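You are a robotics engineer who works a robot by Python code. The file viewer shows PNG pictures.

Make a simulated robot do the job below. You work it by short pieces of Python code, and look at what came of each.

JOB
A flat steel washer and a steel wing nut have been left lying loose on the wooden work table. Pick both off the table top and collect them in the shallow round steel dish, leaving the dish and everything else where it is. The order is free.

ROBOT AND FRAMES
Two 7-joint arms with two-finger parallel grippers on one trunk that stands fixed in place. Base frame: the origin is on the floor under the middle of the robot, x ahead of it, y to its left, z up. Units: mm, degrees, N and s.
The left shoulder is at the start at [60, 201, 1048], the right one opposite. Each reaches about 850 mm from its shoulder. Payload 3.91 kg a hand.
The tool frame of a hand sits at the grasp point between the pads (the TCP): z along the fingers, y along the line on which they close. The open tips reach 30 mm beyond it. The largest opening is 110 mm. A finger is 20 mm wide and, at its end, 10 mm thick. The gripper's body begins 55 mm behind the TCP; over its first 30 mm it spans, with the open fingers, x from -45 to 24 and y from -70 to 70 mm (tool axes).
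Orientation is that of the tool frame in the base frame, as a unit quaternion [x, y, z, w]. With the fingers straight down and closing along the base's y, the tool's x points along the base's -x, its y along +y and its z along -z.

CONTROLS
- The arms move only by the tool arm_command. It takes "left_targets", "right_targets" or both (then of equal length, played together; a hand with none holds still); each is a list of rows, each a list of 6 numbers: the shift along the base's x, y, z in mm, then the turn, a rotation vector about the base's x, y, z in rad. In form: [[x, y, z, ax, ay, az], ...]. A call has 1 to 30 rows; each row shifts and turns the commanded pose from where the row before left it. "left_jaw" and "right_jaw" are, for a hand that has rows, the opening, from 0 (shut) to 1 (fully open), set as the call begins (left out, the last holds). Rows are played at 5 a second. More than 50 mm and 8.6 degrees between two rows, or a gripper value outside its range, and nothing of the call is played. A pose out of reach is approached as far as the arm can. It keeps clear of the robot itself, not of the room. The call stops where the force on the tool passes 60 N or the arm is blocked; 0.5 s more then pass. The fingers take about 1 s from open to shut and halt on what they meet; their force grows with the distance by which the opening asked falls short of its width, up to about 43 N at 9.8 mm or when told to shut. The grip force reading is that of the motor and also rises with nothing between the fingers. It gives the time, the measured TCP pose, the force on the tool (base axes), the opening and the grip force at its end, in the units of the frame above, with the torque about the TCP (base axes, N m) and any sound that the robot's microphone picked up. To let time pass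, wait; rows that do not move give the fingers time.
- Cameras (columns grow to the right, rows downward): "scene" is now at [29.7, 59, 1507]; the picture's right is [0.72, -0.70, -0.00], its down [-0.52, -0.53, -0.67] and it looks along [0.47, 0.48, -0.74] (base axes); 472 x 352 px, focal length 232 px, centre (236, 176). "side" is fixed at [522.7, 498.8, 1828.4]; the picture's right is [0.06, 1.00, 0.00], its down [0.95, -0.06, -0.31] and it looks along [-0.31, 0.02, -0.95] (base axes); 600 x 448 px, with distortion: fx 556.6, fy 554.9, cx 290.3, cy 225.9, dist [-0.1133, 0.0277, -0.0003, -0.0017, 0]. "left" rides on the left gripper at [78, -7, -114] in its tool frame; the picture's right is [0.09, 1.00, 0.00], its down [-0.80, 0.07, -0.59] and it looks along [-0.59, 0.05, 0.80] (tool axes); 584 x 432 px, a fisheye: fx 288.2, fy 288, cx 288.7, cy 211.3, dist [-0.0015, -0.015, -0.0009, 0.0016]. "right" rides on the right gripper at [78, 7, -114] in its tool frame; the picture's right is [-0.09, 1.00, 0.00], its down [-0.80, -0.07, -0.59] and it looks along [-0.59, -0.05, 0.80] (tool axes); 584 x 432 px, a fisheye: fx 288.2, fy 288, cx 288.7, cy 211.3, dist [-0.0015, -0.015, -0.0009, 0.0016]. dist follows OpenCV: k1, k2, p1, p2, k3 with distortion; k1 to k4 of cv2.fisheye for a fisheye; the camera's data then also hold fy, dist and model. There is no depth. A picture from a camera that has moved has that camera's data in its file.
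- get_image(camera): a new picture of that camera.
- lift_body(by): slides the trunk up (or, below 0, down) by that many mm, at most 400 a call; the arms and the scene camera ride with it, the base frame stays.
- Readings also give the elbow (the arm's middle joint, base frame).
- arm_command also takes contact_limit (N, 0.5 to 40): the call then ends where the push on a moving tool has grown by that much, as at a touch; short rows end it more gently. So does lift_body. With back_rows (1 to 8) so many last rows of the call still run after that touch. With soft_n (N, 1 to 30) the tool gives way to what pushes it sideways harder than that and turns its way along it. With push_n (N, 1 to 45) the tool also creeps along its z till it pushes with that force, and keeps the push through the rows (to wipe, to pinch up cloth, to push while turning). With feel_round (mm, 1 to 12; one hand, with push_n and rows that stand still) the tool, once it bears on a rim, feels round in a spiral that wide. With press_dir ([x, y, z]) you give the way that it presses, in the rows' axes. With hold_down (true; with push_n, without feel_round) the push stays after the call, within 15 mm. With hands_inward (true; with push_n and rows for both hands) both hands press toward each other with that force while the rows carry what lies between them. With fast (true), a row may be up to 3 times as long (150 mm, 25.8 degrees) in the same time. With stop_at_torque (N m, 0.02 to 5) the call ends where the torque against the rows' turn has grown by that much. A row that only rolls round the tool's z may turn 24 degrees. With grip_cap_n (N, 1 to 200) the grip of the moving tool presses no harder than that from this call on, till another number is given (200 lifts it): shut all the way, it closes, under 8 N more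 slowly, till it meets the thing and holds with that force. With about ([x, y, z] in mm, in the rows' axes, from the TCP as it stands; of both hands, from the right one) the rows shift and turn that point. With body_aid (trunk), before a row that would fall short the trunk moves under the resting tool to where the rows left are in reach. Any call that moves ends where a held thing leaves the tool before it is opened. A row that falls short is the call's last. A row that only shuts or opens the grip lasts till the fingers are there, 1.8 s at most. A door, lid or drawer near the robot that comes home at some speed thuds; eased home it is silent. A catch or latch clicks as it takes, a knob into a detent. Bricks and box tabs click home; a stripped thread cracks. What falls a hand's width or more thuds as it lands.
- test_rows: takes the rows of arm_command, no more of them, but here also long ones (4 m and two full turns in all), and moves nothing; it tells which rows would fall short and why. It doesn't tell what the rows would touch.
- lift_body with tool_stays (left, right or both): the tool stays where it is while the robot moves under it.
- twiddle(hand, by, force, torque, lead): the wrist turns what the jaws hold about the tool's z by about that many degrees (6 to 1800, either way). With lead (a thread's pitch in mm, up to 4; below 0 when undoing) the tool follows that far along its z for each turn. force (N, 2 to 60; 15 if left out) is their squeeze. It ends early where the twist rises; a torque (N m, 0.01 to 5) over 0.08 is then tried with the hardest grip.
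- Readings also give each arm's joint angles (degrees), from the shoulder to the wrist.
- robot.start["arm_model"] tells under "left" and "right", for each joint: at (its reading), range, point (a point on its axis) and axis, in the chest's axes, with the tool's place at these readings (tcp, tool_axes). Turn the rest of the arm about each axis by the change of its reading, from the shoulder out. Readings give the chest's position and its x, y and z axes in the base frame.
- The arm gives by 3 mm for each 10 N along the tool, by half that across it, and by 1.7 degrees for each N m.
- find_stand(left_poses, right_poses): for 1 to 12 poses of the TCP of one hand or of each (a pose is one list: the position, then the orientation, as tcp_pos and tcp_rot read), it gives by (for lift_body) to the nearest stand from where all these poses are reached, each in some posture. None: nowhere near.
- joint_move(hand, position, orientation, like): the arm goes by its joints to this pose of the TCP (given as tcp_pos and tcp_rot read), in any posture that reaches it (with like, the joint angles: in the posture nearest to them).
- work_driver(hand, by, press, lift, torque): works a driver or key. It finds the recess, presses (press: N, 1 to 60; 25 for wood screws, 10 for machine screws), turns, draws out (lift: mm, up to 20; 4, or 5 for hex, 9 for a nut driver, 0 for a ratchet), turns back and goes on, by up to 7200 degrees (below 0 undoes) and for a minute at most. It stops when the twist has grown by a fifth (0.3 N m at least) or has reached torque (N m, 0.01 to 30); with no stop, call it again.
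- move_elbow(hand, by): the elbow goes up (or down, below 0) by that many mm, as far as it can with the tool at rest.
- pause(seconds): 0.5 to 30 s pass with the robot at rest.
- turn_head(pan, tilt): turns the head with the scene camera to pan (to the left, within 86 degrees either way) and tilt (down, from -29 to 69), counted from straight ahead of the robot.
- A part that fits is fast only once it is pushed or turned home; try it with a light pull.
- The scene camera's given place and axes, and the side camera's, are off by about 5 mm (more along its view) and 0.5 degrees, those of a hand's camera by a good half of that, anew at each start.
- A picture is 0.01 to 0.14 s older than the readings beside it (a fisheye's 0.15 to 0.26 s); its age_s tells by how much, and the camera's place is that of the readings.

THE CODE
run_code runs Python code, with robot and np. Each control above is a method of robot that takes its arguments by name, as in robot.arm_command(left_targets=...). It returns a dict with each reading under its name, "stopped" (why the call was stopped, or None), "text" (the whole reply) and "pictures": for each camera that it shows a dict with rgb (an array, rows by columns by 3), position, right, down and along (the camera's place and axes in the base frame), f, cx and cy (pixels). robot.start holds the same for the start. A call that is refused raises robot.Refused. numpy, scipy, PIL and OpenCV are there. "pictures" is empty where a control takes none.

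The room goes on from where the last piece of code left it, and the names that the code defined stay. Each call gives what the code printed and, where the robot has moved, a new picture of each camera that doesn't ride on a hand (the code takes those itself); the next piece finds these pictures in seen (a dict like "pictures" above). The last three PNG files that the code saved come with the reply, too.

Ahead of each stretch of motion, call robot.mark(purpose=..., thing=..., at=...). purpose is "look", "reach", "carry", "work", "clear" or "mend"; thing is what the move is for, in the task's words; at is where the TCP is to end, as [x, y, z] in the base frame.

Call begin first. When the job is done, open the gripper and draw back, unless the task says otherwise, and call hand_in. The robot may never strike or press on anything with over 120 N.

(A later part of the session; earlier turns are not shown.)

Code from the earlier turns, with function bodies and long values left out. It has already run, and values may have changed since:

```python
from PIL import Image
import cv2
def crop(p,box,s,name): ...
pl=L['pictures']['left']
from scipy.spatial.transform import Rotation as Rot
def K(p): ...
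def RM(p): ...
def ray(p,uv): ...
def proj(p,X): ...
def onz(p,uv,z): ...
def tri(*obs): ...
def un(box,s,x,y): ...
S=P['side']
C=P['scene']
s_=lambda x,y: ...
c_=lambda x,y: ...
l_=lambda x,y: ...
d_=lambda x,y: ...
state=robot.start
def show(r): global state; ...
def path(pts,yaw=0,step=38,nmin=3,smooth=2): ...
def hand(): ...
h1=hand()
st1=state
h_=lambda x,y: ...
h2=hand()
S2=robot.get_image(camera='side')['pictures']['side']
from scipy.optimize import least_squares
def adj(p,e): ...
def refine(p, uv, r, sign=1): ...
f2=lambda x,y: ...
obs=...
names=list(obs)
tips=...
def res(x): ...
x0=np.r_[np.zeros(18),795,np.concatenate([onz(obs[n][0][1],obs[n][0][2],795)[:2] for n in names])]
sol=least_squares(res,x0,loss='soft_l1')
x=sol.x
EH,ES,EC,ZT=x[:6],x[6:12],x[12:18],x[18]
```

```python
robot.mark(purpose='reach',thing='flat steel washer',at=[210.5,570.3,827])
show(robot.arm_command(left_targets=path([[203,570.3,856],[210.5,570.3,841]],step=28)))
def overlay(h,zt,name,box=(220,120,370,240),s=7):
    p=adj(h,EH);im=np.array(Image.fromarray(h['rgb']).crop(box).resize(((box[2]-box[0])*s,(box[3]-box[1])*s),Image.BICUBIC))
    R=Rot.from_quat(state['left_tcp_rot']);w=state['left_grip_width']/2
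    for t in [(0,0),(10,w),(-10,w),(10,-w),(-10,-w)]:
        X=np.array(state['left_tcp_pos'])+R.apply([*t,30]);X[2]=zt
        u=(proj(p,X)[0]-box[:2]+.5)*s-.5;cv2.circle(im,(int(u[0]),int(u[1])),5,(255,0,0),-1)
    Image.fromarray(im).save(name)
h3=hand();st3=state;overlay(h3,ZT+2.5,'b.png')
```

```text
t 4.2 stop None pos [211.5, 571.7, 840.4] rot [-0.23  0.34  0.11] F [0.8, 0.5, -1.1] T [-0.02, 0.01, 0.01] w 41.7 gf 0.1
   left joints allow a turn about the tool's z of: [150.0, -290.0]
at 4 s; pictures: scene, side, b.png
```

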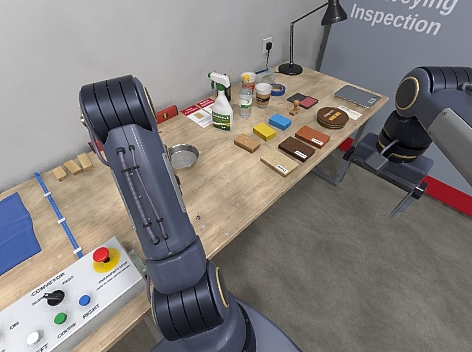

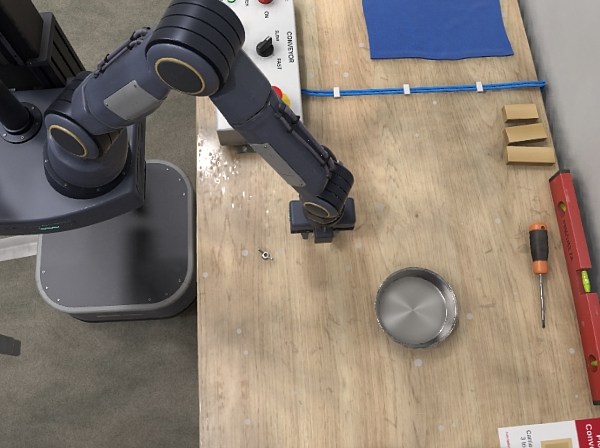

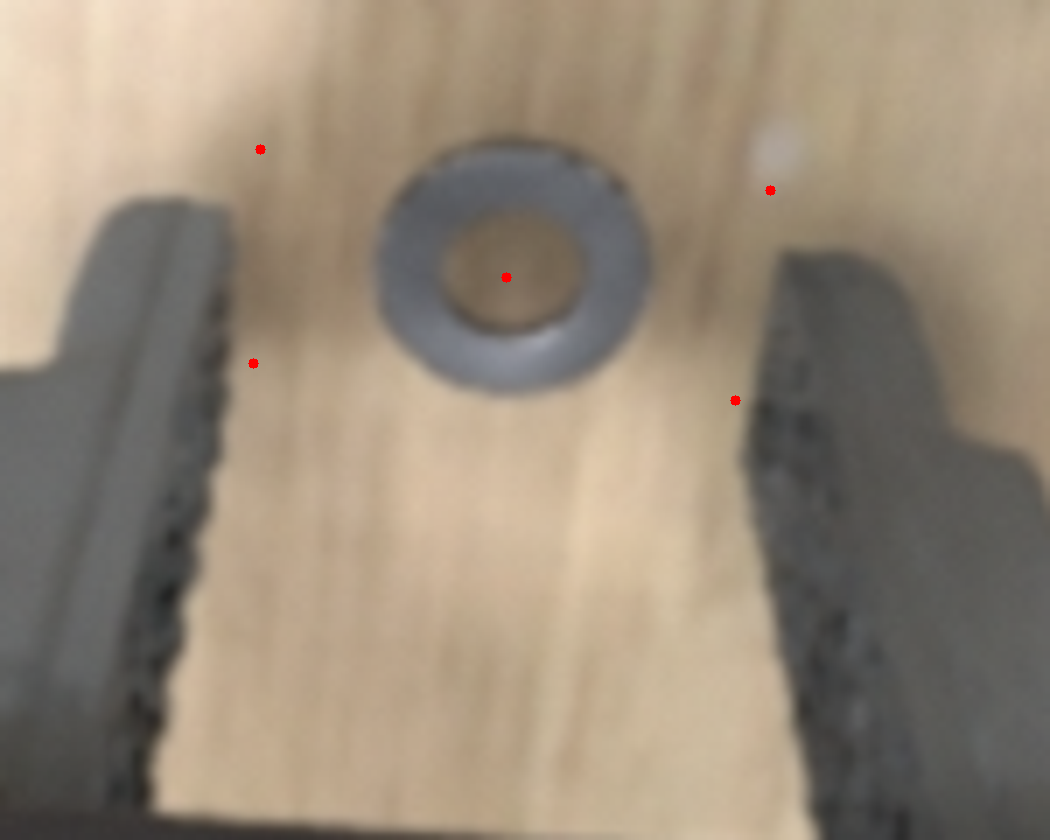

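```python
rows=[[-.4,.2,-4.5,0,0,0],[-.3,.1,-3.5,0,0,0],[0,0,-2,0,0,0]]+[[0,0,-1.2,0,0,0]]*9
show(robot.arm_command(left_targets=rows,contact_limit=3))
h4=hand();overlay(h4,state['left_tcp_pos'][2]-30+2.5,'b.png')
```

```text
t 5.8 stop stopped in row 5 (left hand): the force on the tool changed by as much as was asked; the commanded pose now lies on the row's line, as far along as the tool got pos [210.5, 572.7, 831.3] rot [-0.11  0.23  0.11] F [0.4, -0.2, -0.6] T [-0.03, -0.04, 0.0] w 41.7 gf 0.0
   left joints allow a turn about the tool's z of: [150.0, -290.0]
   stopped in row 5 (left hand): the force on the tool changed by as much as was asked; the commanded pose now lies on the row's line, as far along as the tool got
at 6 s; pictures: scene, side, b.png
```

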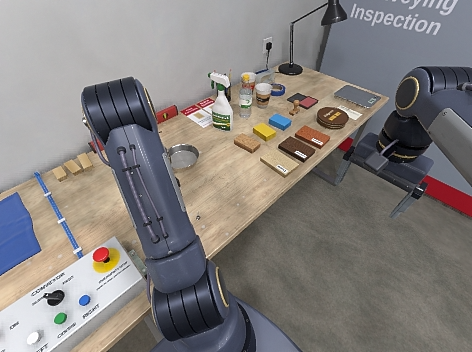

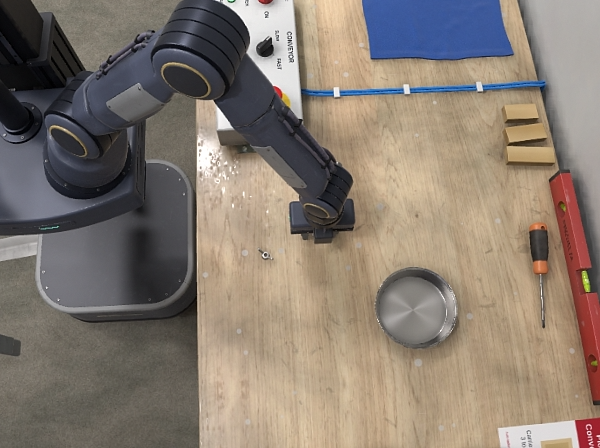

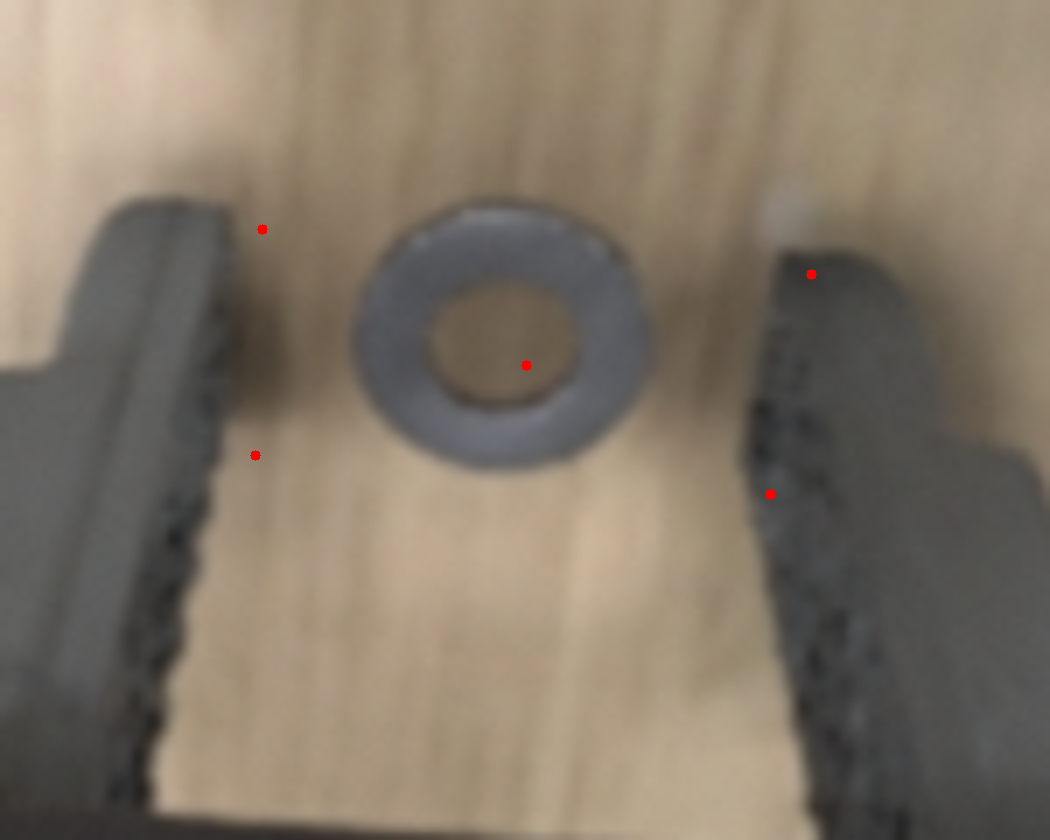

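```python
b_=lambda x,y:un((220,120),7,x,y)
u3=refine(h3,b_(775,150),6);u4=refine(h4,b_(786,213),6);u1=obs['s5'][1][2]
for E in (EH,np.zeros(6)):
    print('spot5',tri((adj(h1,E),u1),(adj(h3,E),u3)),tri((adj(h1,E),u1),(adj(h4,E),u4)))
    print('washer',tri((adj(h2,E),un((230,140),8,458,690)),(adj(h4,E),b_(503,342))))
    print('dia',[np.linalg.norm(onz(adj(h,E),a,802)-onz(adj(h,E),b,802)) for h,a,b in [(h4,b_(355,340),b_(654,345)),(h3,b_(374,265),b_(651,270))]])
    for a,b in [((232,207),(782,252))]:
        o,d1=ray(adj(h4,E),b_(*a));_,d2=ray(adj(h4,E),b_(*b));d1/=-d1[2];d2/=-d2[2];t=41.7/np.linalg.norm(d1-d2);print('tips',o+t*d1,o+t*d2)
print(h4['position'],h3['position'],h1['position'])
h5=hand();print(h5['position']);crop(h5,(0,0,584,432),2,'c.png');overlay(h5,state['left_tcp_pos'][2]-30,'b.png')
```

```text
spot5 (array([198.8, 592.4, 797.1]), [0.6, 0.6]) (array([200.4, 592.6, 794.9]), [0.4, 0.4])
washer (array([211.2, 570.6, 798.7]), [0.3, 0.3])
dia [np.float64(23.38540416274638), np.float64(22.73691395263253)]
tips [199.08091123 549.35561127 803.11488192] [199.02056126 591.0555676  803.11488192]
spot5 (array([194.7, 593.5, 798.9]), [0.4, 0.4]) (array([196.5, 593.8, 796.4]), [0.2, 0.2])
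washer (array([207.5, 571.6, 800.1]), [0.1, 0.1])
dia [np.float64(23.840625548496213), np.float64(23.152051814328864)]
tips [194.71798761 550.08793242 805.89721562] [194.5588658  591.78762883 805.89721562]
[132.1 563.9 944.7] [133.7 564.2 954.7] [ 63.7 560.4 976.7]
[132.1 563.9 944.7]
at 6 s; pictures: c.png, b.png
```

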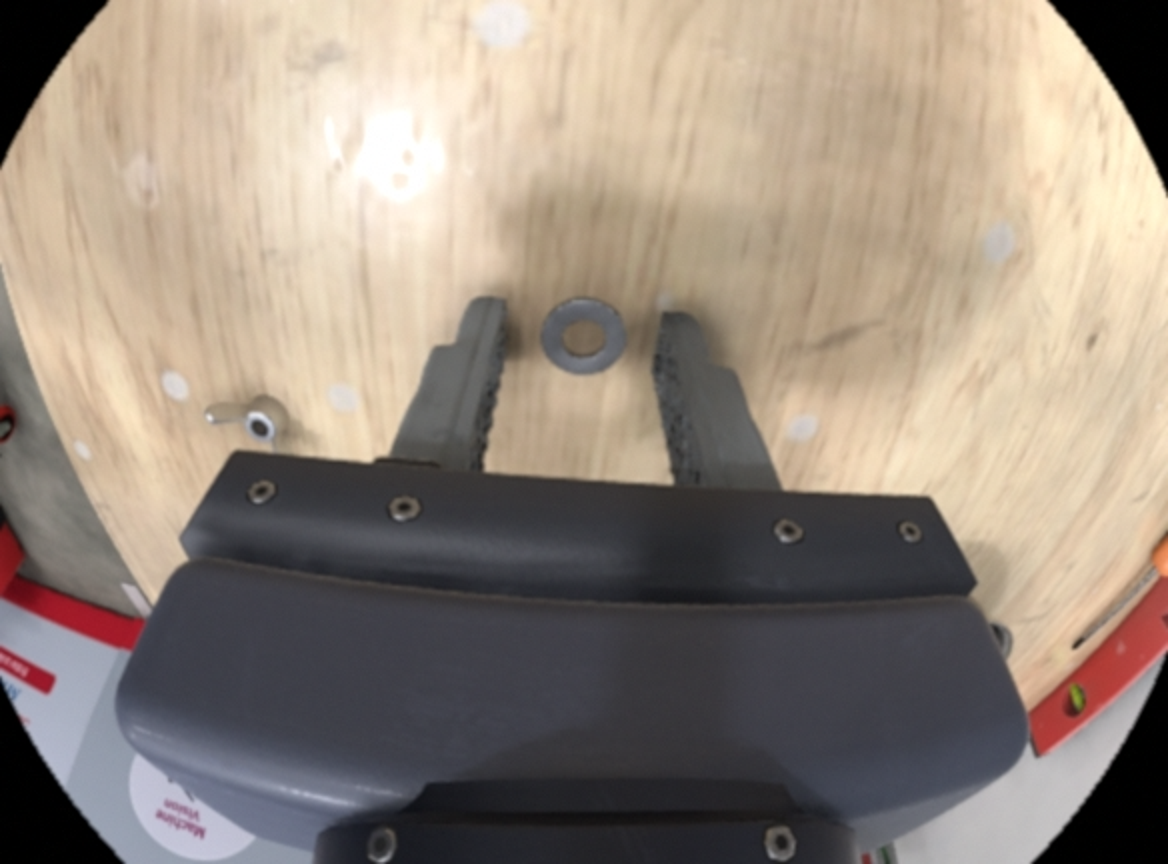

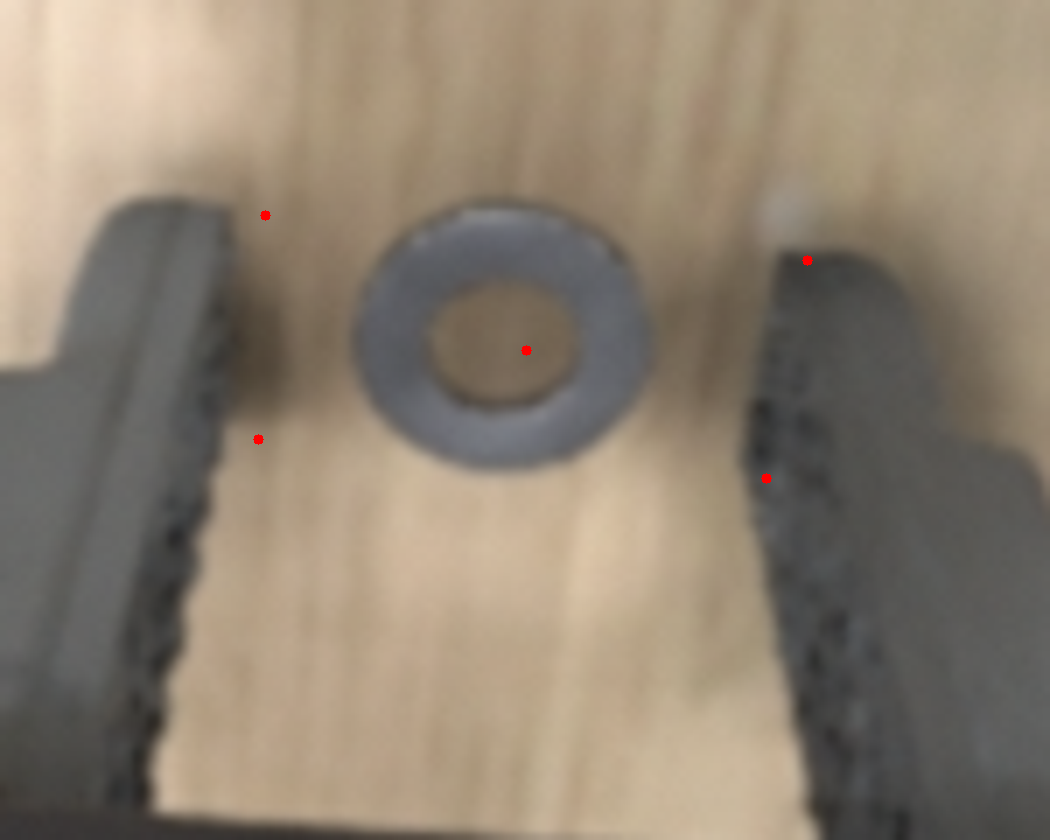

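```python
show(robot.arm_command(left_targets=[[0,0,0,0,0,0]]*3,push_n=3))
h5=hand();print(h5['position']);overlay(h5,state['left_tcp_pos'][2]-30,'b.png')
```

```text
t 6.7 stop None pos [209.9, 572.6, 829.7] rot [0.   0.11 0.11] F [-1.0, -0.1, 4.2] T [0.02, -0.01, 0.02] w 41.7 gf 0.1
   left joints allow a turn about the tool's z of: [150.0, -290.0]
[133.  564.2 943.8]
at 7 s; pictures: scene, side, b.png
```

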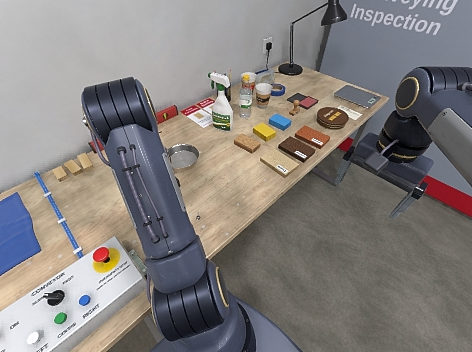

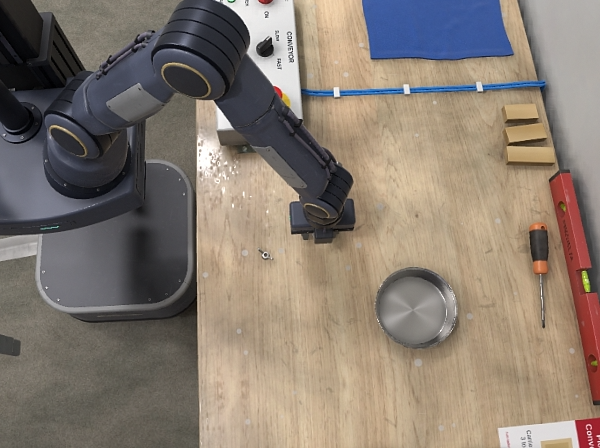

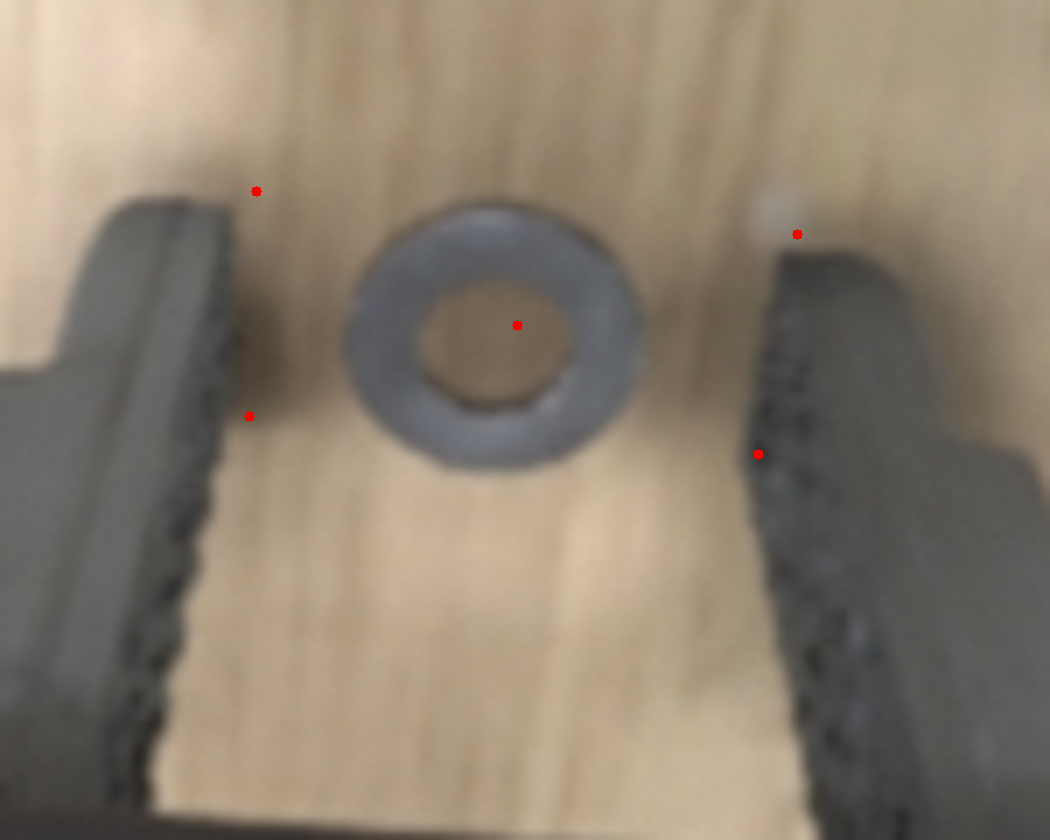

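```python
show(robot.arm_command(left_targets=[[0,0,0,0,0,0]],left_jaw=0,grip_cap_n=16))
h5=hand();print(h5['position']);crop(h5,(220,120,370,240),7,'b.png')
```

```text
t 8.8 stop None pos [210.3, 572.1, 829.7] rot [0.   0.   0.11] F [0.8, -1.4, 5.1] T [0.0, -0.01, 0.04] w 22.7 gf 12.6
   left joints allow a turn about the tool's z of: [150.0, -290.0]
[131.2 564.8 943.2]
at 9 s; pictures: scene, side, b.png
```

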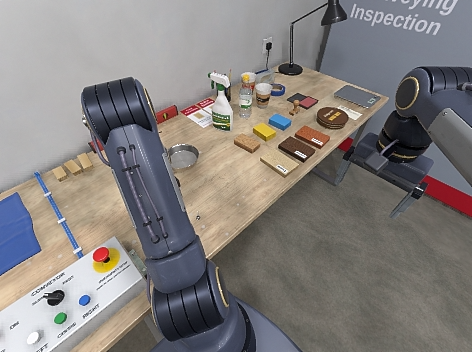

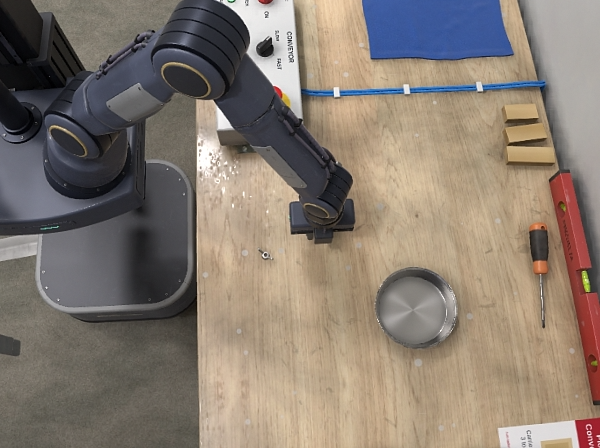

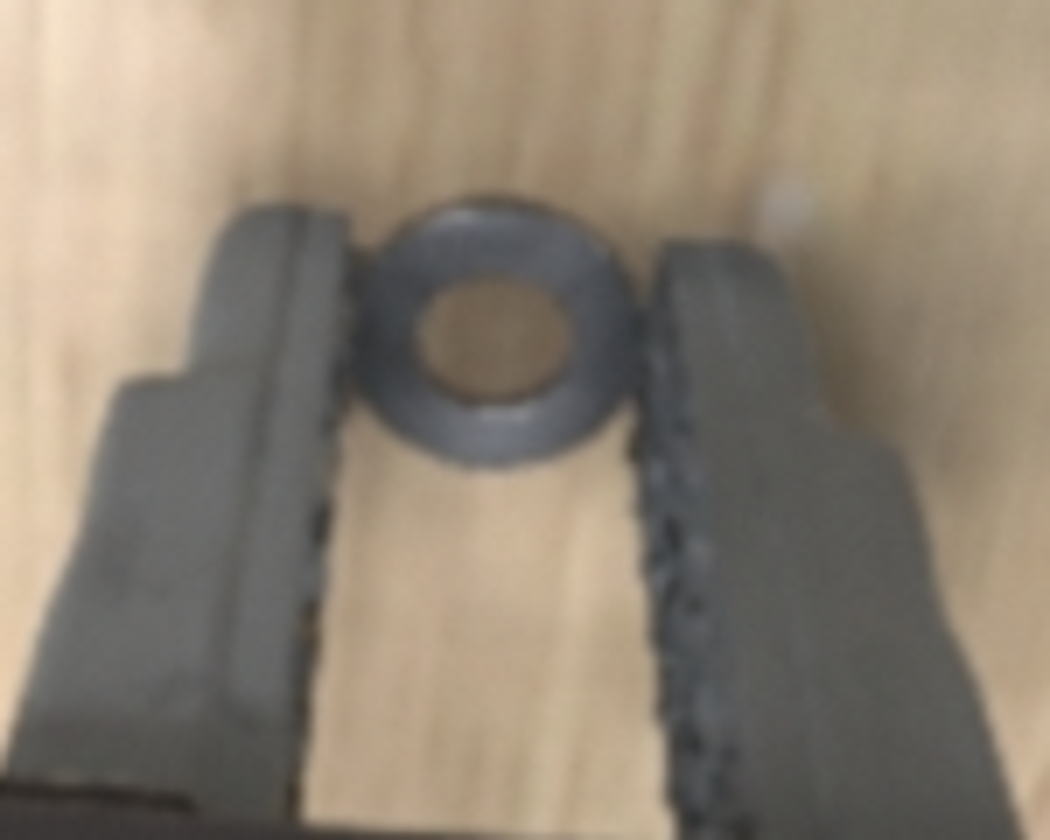

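```python
robot.mark(purpose='carry',thing='flat steel washer',at=[382,748,833])
p=state['left_tcp_pos']
show(robot.arm_command(left_targets=path([[p[0],p[1],865],[265,628,900],[382,748,900],[382,748,872]],step=36)))
h6=hand();crop(h6,(0,0,584,432),2,'c.png')
```

```text
t 11.9 stop None pos [380.7, 748.7, 870.1] rot [-0.11 -0.11  0.11] F [0.0, -0.2, 0.2] T [-0.01, 0.01, 0.0] w 22.7 gf 12.5
   left joints allow a turn about the tool's z of: [120.0, -240.0]
at 12 s; pictures: scene, side, c.png
```

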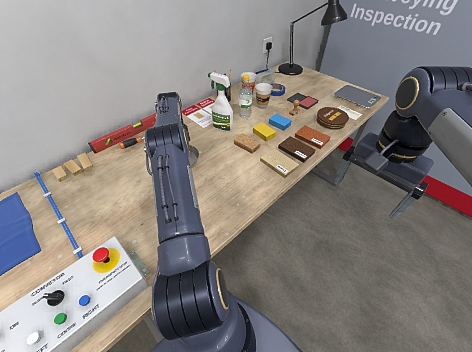

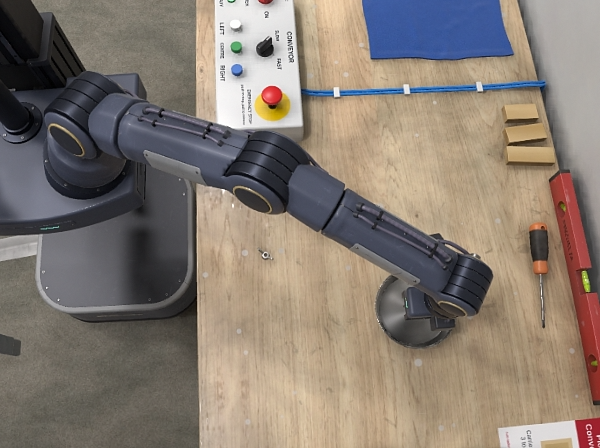

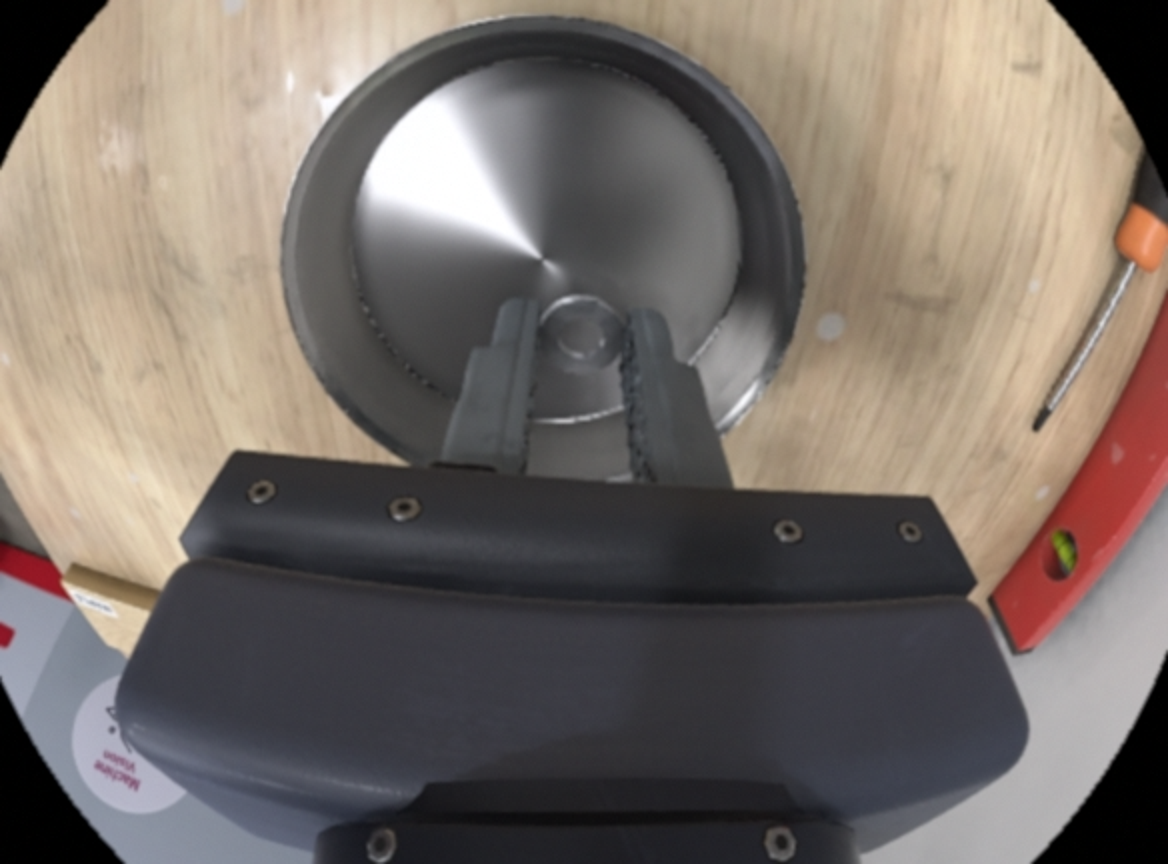

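```python
print('dish',onz(adj(h6,EH),f2(543,260),800))
show(robot.arm_command(left_targets=[[0,0,-5,0,0,0]]*6+[[0,0,-3,0,0,0]]+[[0,0,-1.5,0,0,0]]*7+[[0,0,0.8,0,0,0]],contact_limit=3,back_rows=1))
h7=hand();print(h7['position']);crop(h7,(0,0,584,432),2,'c.png')
```

```text
dish [375.63444452 734.33541239 800.        ]
t 14.8 stop None pos [383.1, 747.8, 845.6] rot [-0.11  0.    0.11] F [0.1, 0.3, -0.1] T [-0.01, -0.02, 0.0] w 22.7 gf 13.1
   left joints allow a turn about the tool's z of: [120.0, -240.0]
   a touch in row 7; it went on from row 15
[302.5 740.5 958.7]
at 15 s; pictures: scene, side, c.png
```

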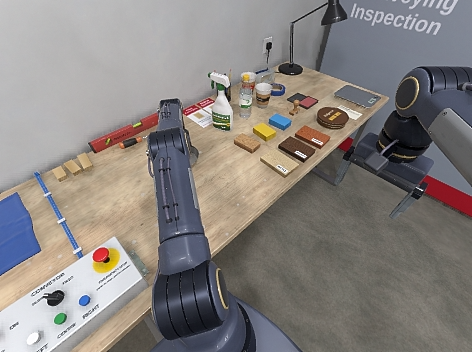

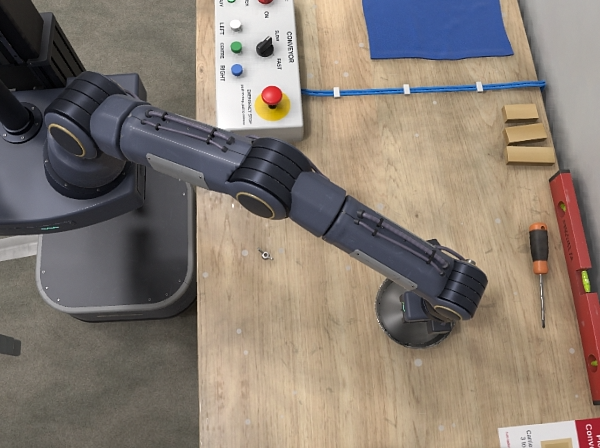

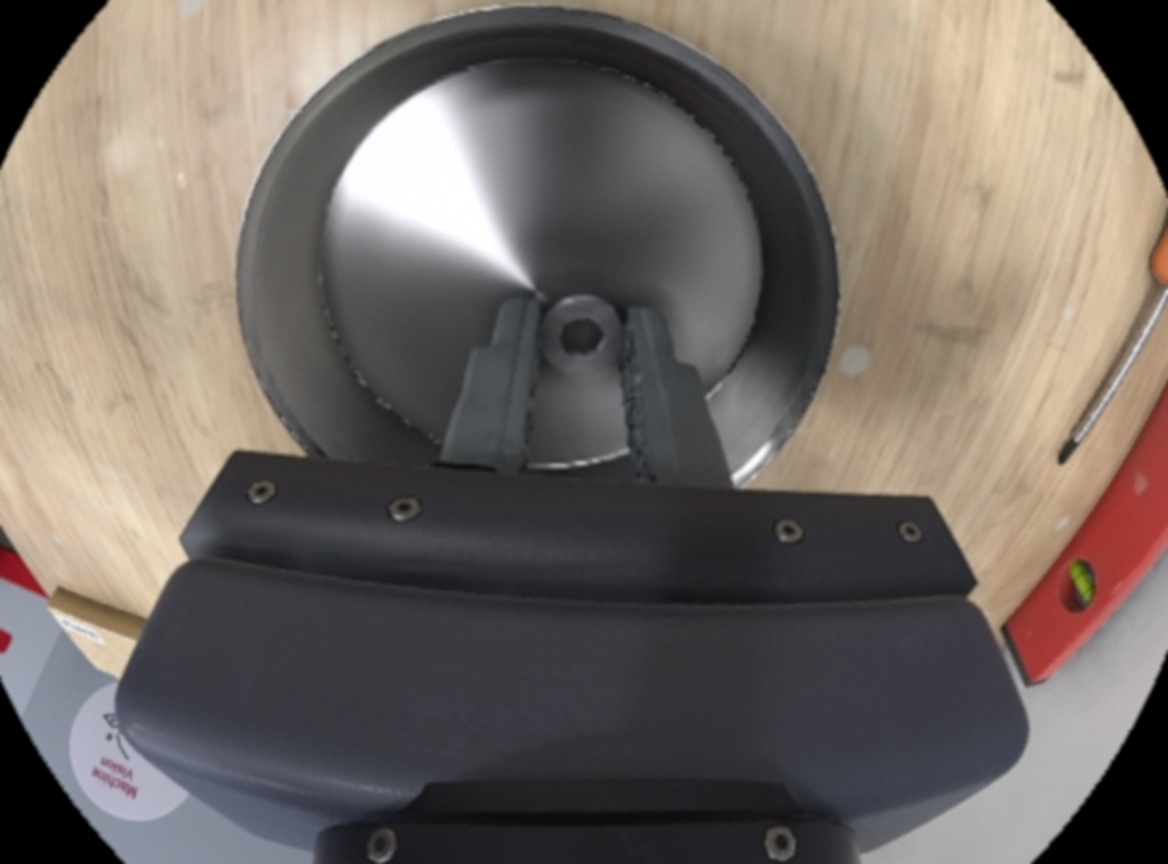

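```python
print(tri((adj(S,ES),d_(424,482)),(adj(h6,EH),f2(543,260))))
print(tri((adj(S,ES),d_(424,482)),(adj(h7,EH),f2(540,295))))
us=refine(S,d_(878,530),5)
print('table spot',tri((adj(S,ES),us),(adj(h6,EH),refine(h6,f2(831,326),9))),tri((adj(S,ES),us),(adj(h7,EH),refine(h7,f2(854,360),10))))
crop(h7,(220,120,370,240),7,'b.png')
```

```text
(array([372.3, 733.5, 807. ]), [1.2, 1.2])
(array([372.4, 733.6, 807.3]), [1.4, 1.4])
table spot (array([389.4, 841.1, 798.5]), [0.9, 0.9]) (array([389.2, 841.6, 796.5]), [0.7, 0.7])
at 15 s; pictures: b.png
```

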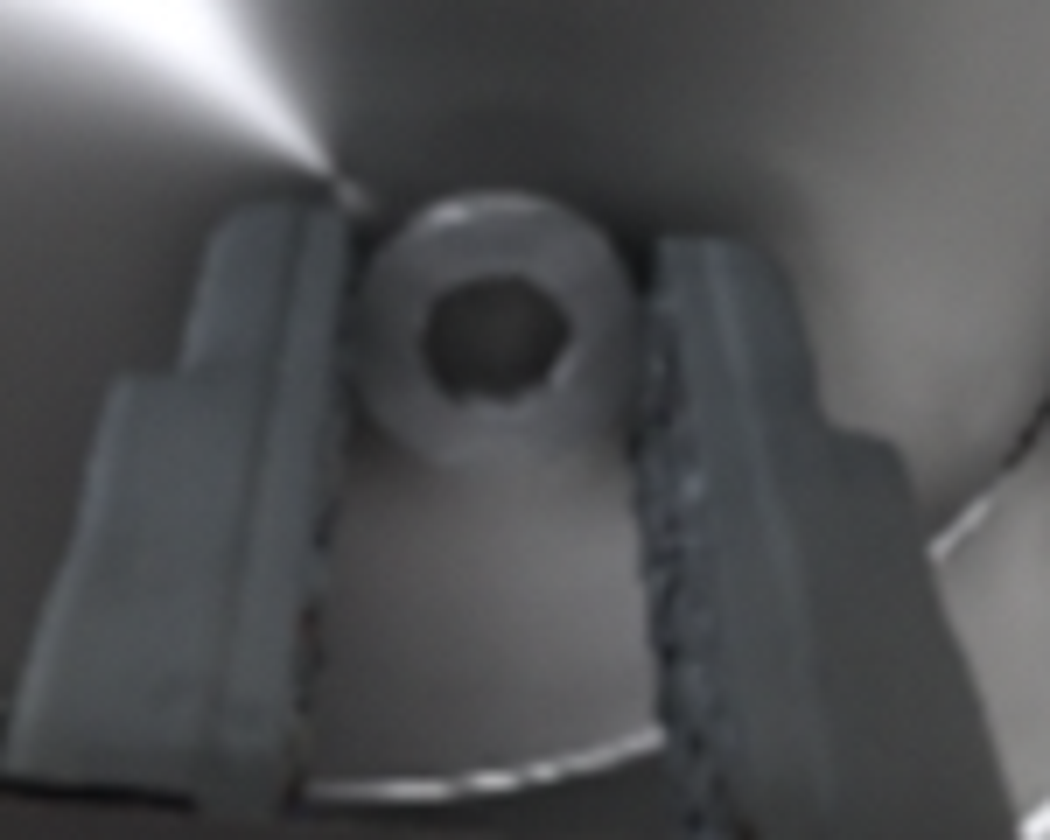

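```python
p=state['left_tcp_pos']
rows=path([[p[0],p[1],897],[330,640,910],[247,466.5,905],[247,466.5,868]],yaw=49,step=42)
print(len(rows),robot.test_rows(left_targets=rows)['text'])
robot.mark(purpose='clear',thing='flat steel washer',at=[p[0],p[1],p[2]])
show(robot.arm_command(left_targets=[[0,0,0,0,0,0]],left_jaw=0.33))
robot.mark(purpose='reach',thing='steel wing nut',at=[247,466.5,831])
show(robot.arm_command(left_targets=rows))
h8=hand();print(h8['position']);overlay(h8,800,'b.png')
S3=robot.get_image(camera='side')['pictures']['side'];crop(S3,(360,250,480,370),8,'a.png')
```

```text
12 every row is in reach
t 15.6 stop None pos [382.7, 747.5, 845.4] rot [-0.11  0.11  0.23] F [-0.5, 0.4, 0.3] T [-0.02, 0.04, -0.02] w 36.9 gf 0.1
   left joints allow a turn about the tool's z of: [120.0, -240.0]
t 19.2 stop None pos [245.4, 466.8, 867.0] rot [-0.24  0.   49.03] F [0.7, -0.4, -0.3] T [-0.01, -0.02, -0.02] w 36.9 gf 0.1
   left joints allow a turn about the tool's z of: [220.0, -240.0]
[199.4 403.4 980.2]
at 19 s; pictures: scene, side, b.png, a.png
```

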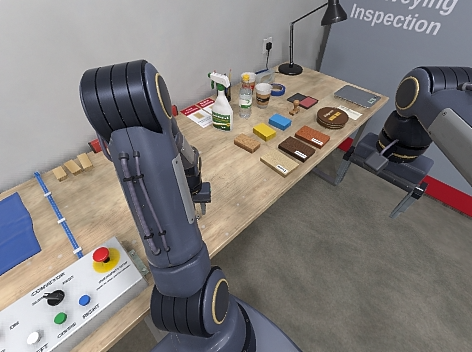

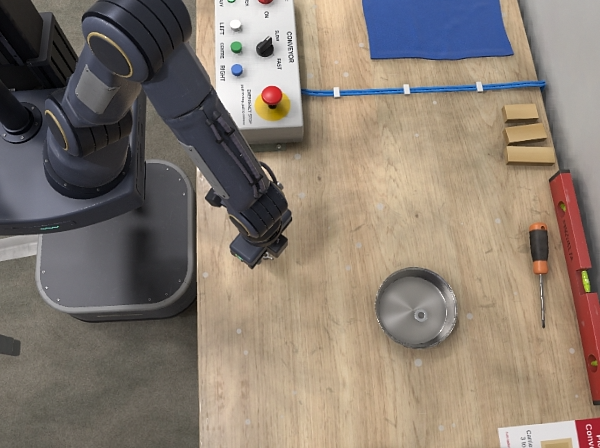

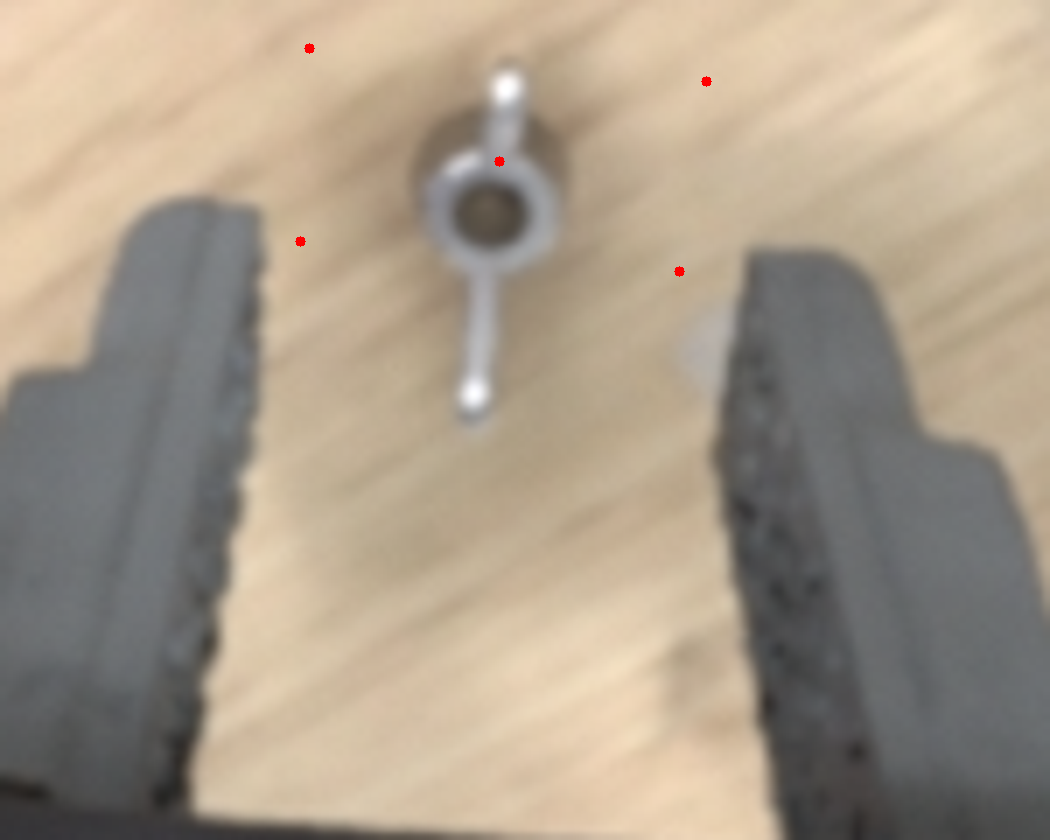

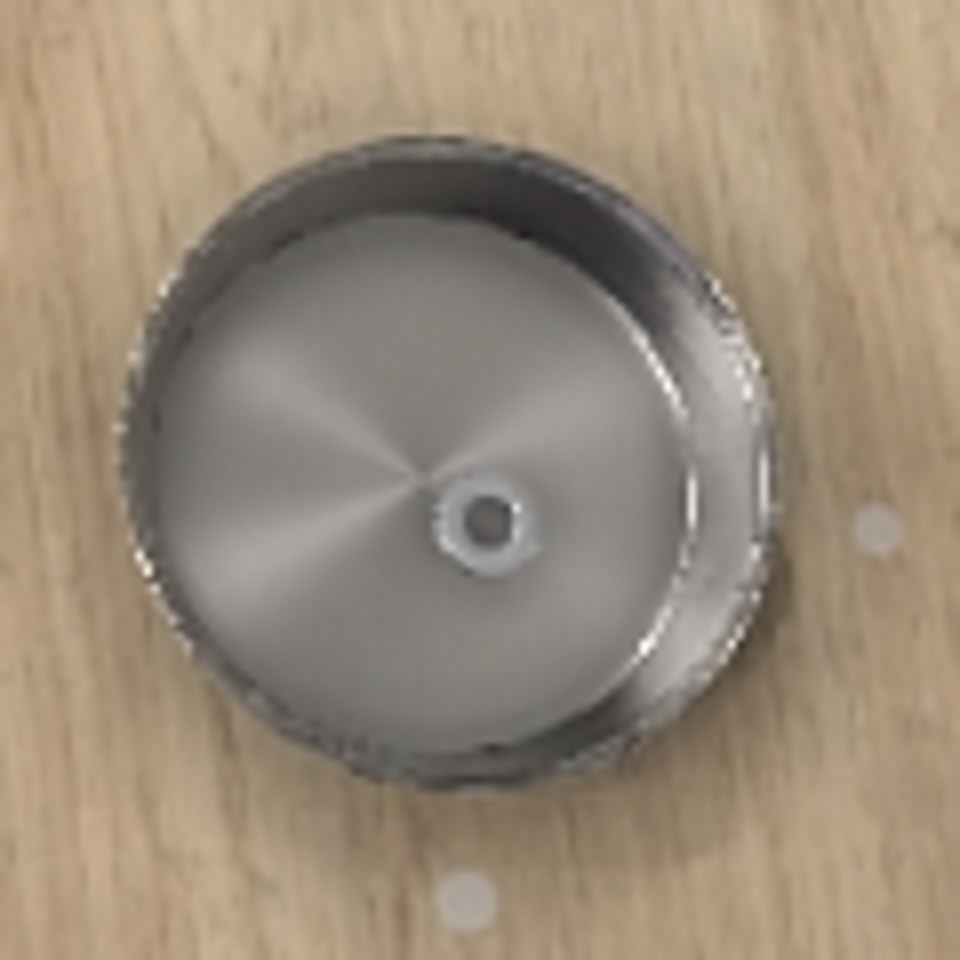

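```python
rows=[[.08,0,-5,0,0,0]]*6+[[0,0,-3,0,0,0],[0,0,-1.6,0,0,0],[0,0,-1,0,0,0]]
show(robot.arm_command(left_targets=rows,contact_limit=3))
h9=hand();print(h9['position']);overlay(h9,800,'a.png')
if state['left_tcp_pos'][2]<835:
    show(robot.arm_command(left_targets=[[0,0,0,0,0,0]],left_jaw=0,grip_cap_n=18))
    h10=hand();crop(h10,(220,120,370,240),7,'b.png')
```

```text
t 21.2 stop None pos [247.2, 466.0, 832.2] rot [-0.12  0.12 49.03] F [0.1, 0.3, -0.3] T [0.05, 0.03, -0.01] w 36.9 gf 0.2
   left joints allow a turn about the tool's z of: [220.0, -240.0]
[200.3 402.9 945.9]
t 23.2 stop None pos [246.8, 465.8, 831.9] rot [-0.12  0.24 49.03] F [0.4, 1.2, 1.2] T [-0.02, -0.01, -0.01] w 12.0 gf 15.7
   left joints allow a turn about the tool's z of: [220.0, -240.0]
at 23 s; pictures: scene, side, a.png, b.png
```

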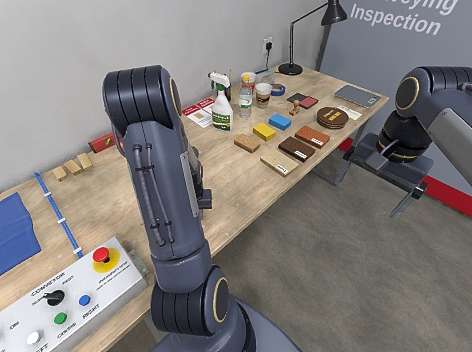

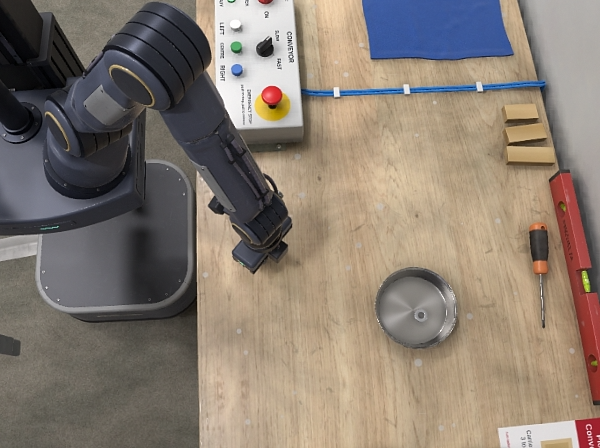

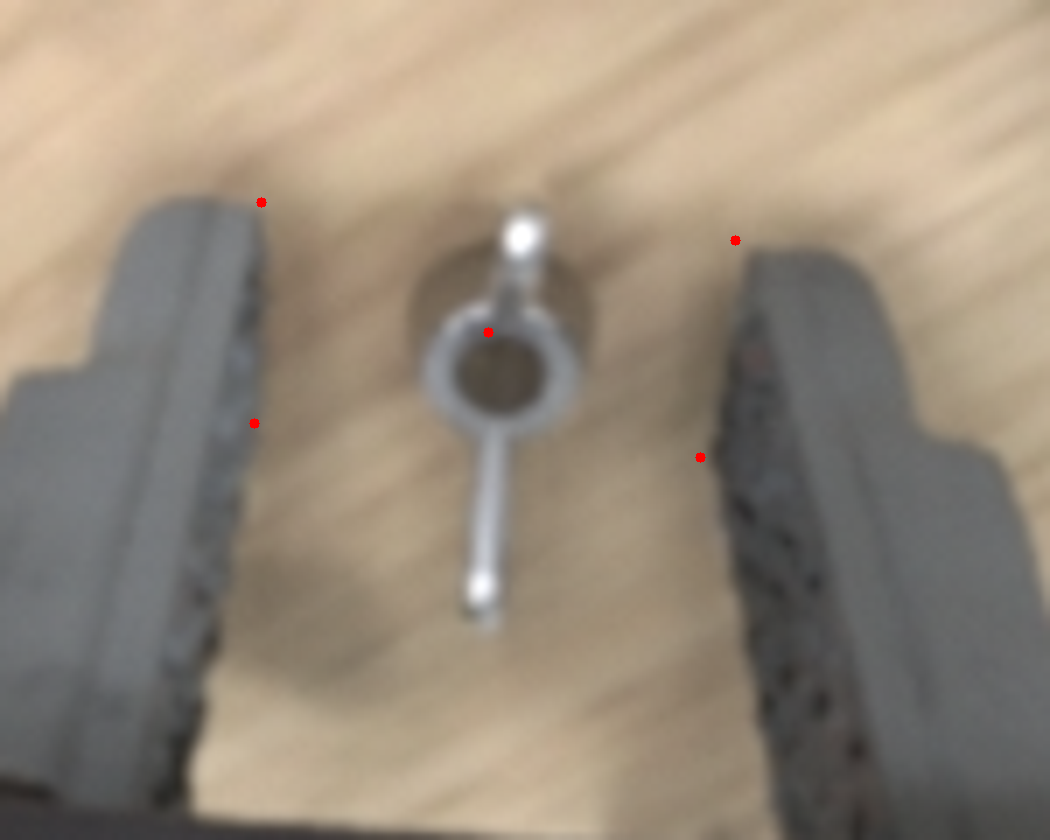

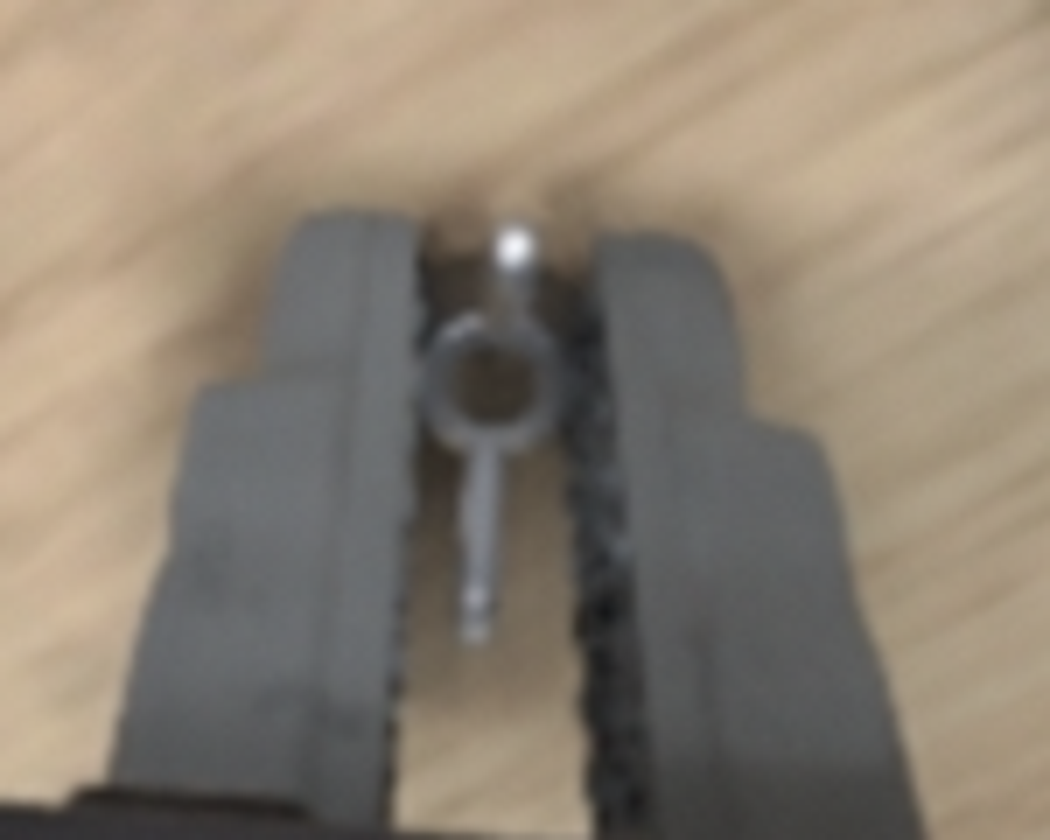

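```python
robot.mark(purpose='carry',thing='steel wing nut',at=[358,720,845])
p=state['left_tcp_pos']
show(robot.arm_command(left_targets=path([[p[0],p[1],865],[282,546,905],[358,720,905],[358,720,870]],step=38)))
h11=hand();print(h11['position']);crop(h11,(0,0,584,432),2,'c.png')
```

```text
t 26.6 stop None pos [357.3, 720.6, 871.6] rot [-0.12  0.35 49.03] F [0.2, 0.3, 0.0] T [0.02, 0.01, 0.03] w 11.9 gf 15.6
   left joints allow a turn about the tool's z of: [170.0, -200.0]
[312.  657.7 986.3]
at 27 s; pictures: scene, side, c.png
```

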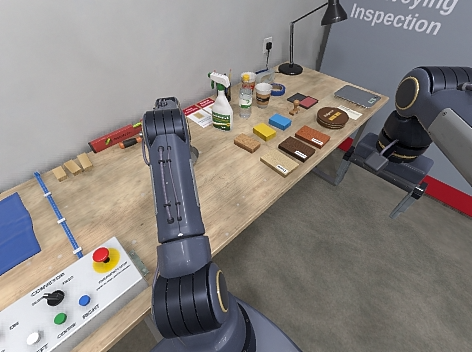

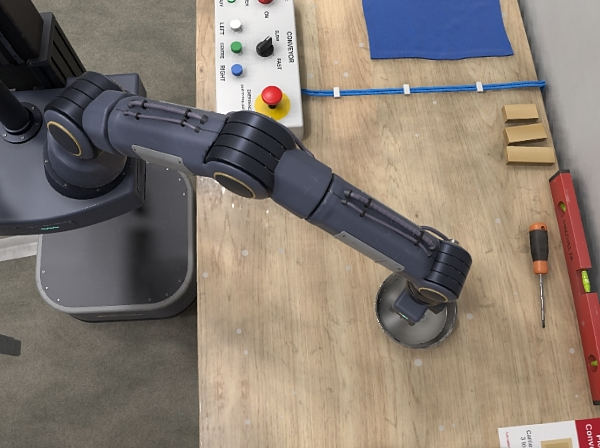

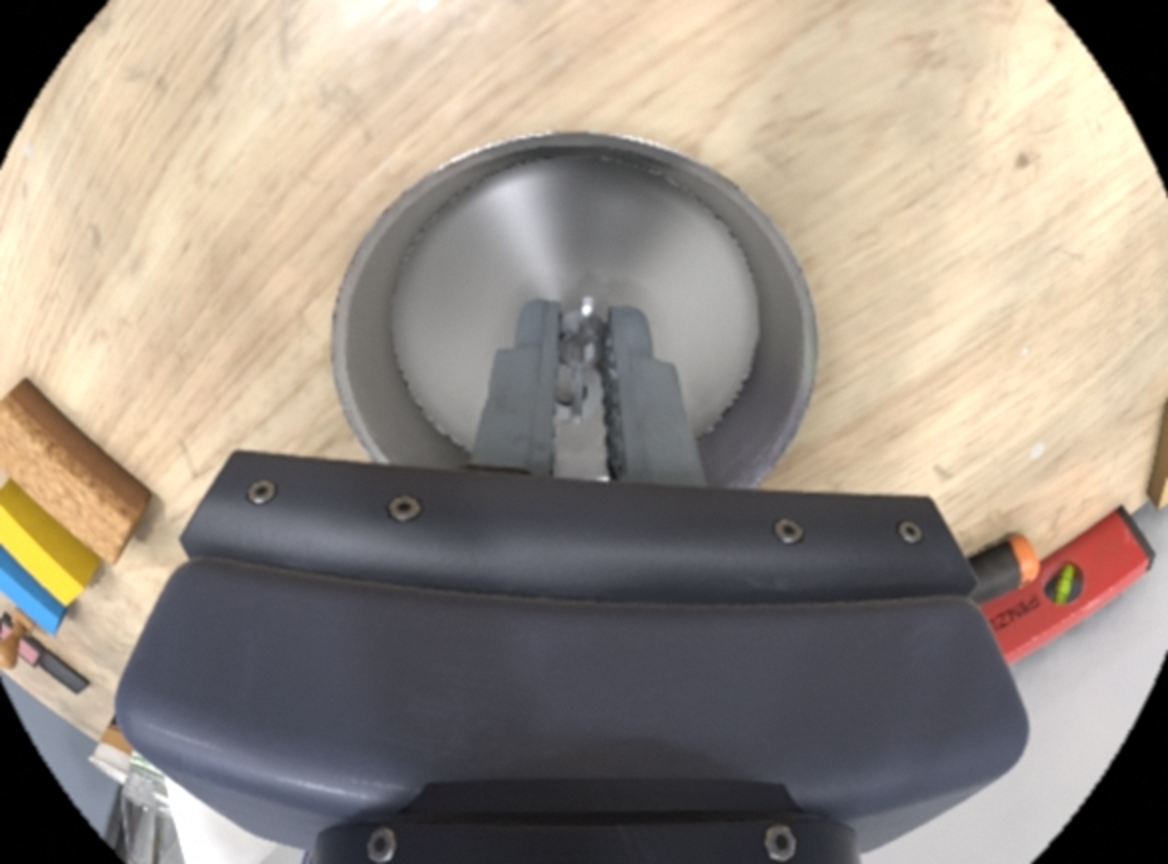

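```python
show(robot.arm_command(left_targets=[[0,0,-5,0,0,0]]*4+[[0,0,-3.5,0,0,0],[0,0,-2,0,0,0]]+[[0,0,-1.3,0,0,0]]*10,contact_limit=3))
h12=hand();print(h12['position']);crop(h12,(220,120,370,240),7,'b.png')
```

```text
t 28.7 stop stopped in row 8 (left hand): the force on the tool changed by as much as was asked; the commanded pose now lies on the row's line, as far along as the tool got pos [358.3, 719.3, 846.0] rot [-0.12  0.35 49.03] F [-0.2, -0.2, 1.7] T [-0.02, 0.01, 0.0] w 11.9 gf 15.8
   left joints allow a turn about the tool's z of: [170.0, -200.0]
   stopped in row 8 (left hand): the force on the tool changed by as much as was asked; the commanded pose now lies on the row's line, as far along as the tool got
[312.  656.4 960.2]
at 29 s; pictures: scene, side, b.png
```

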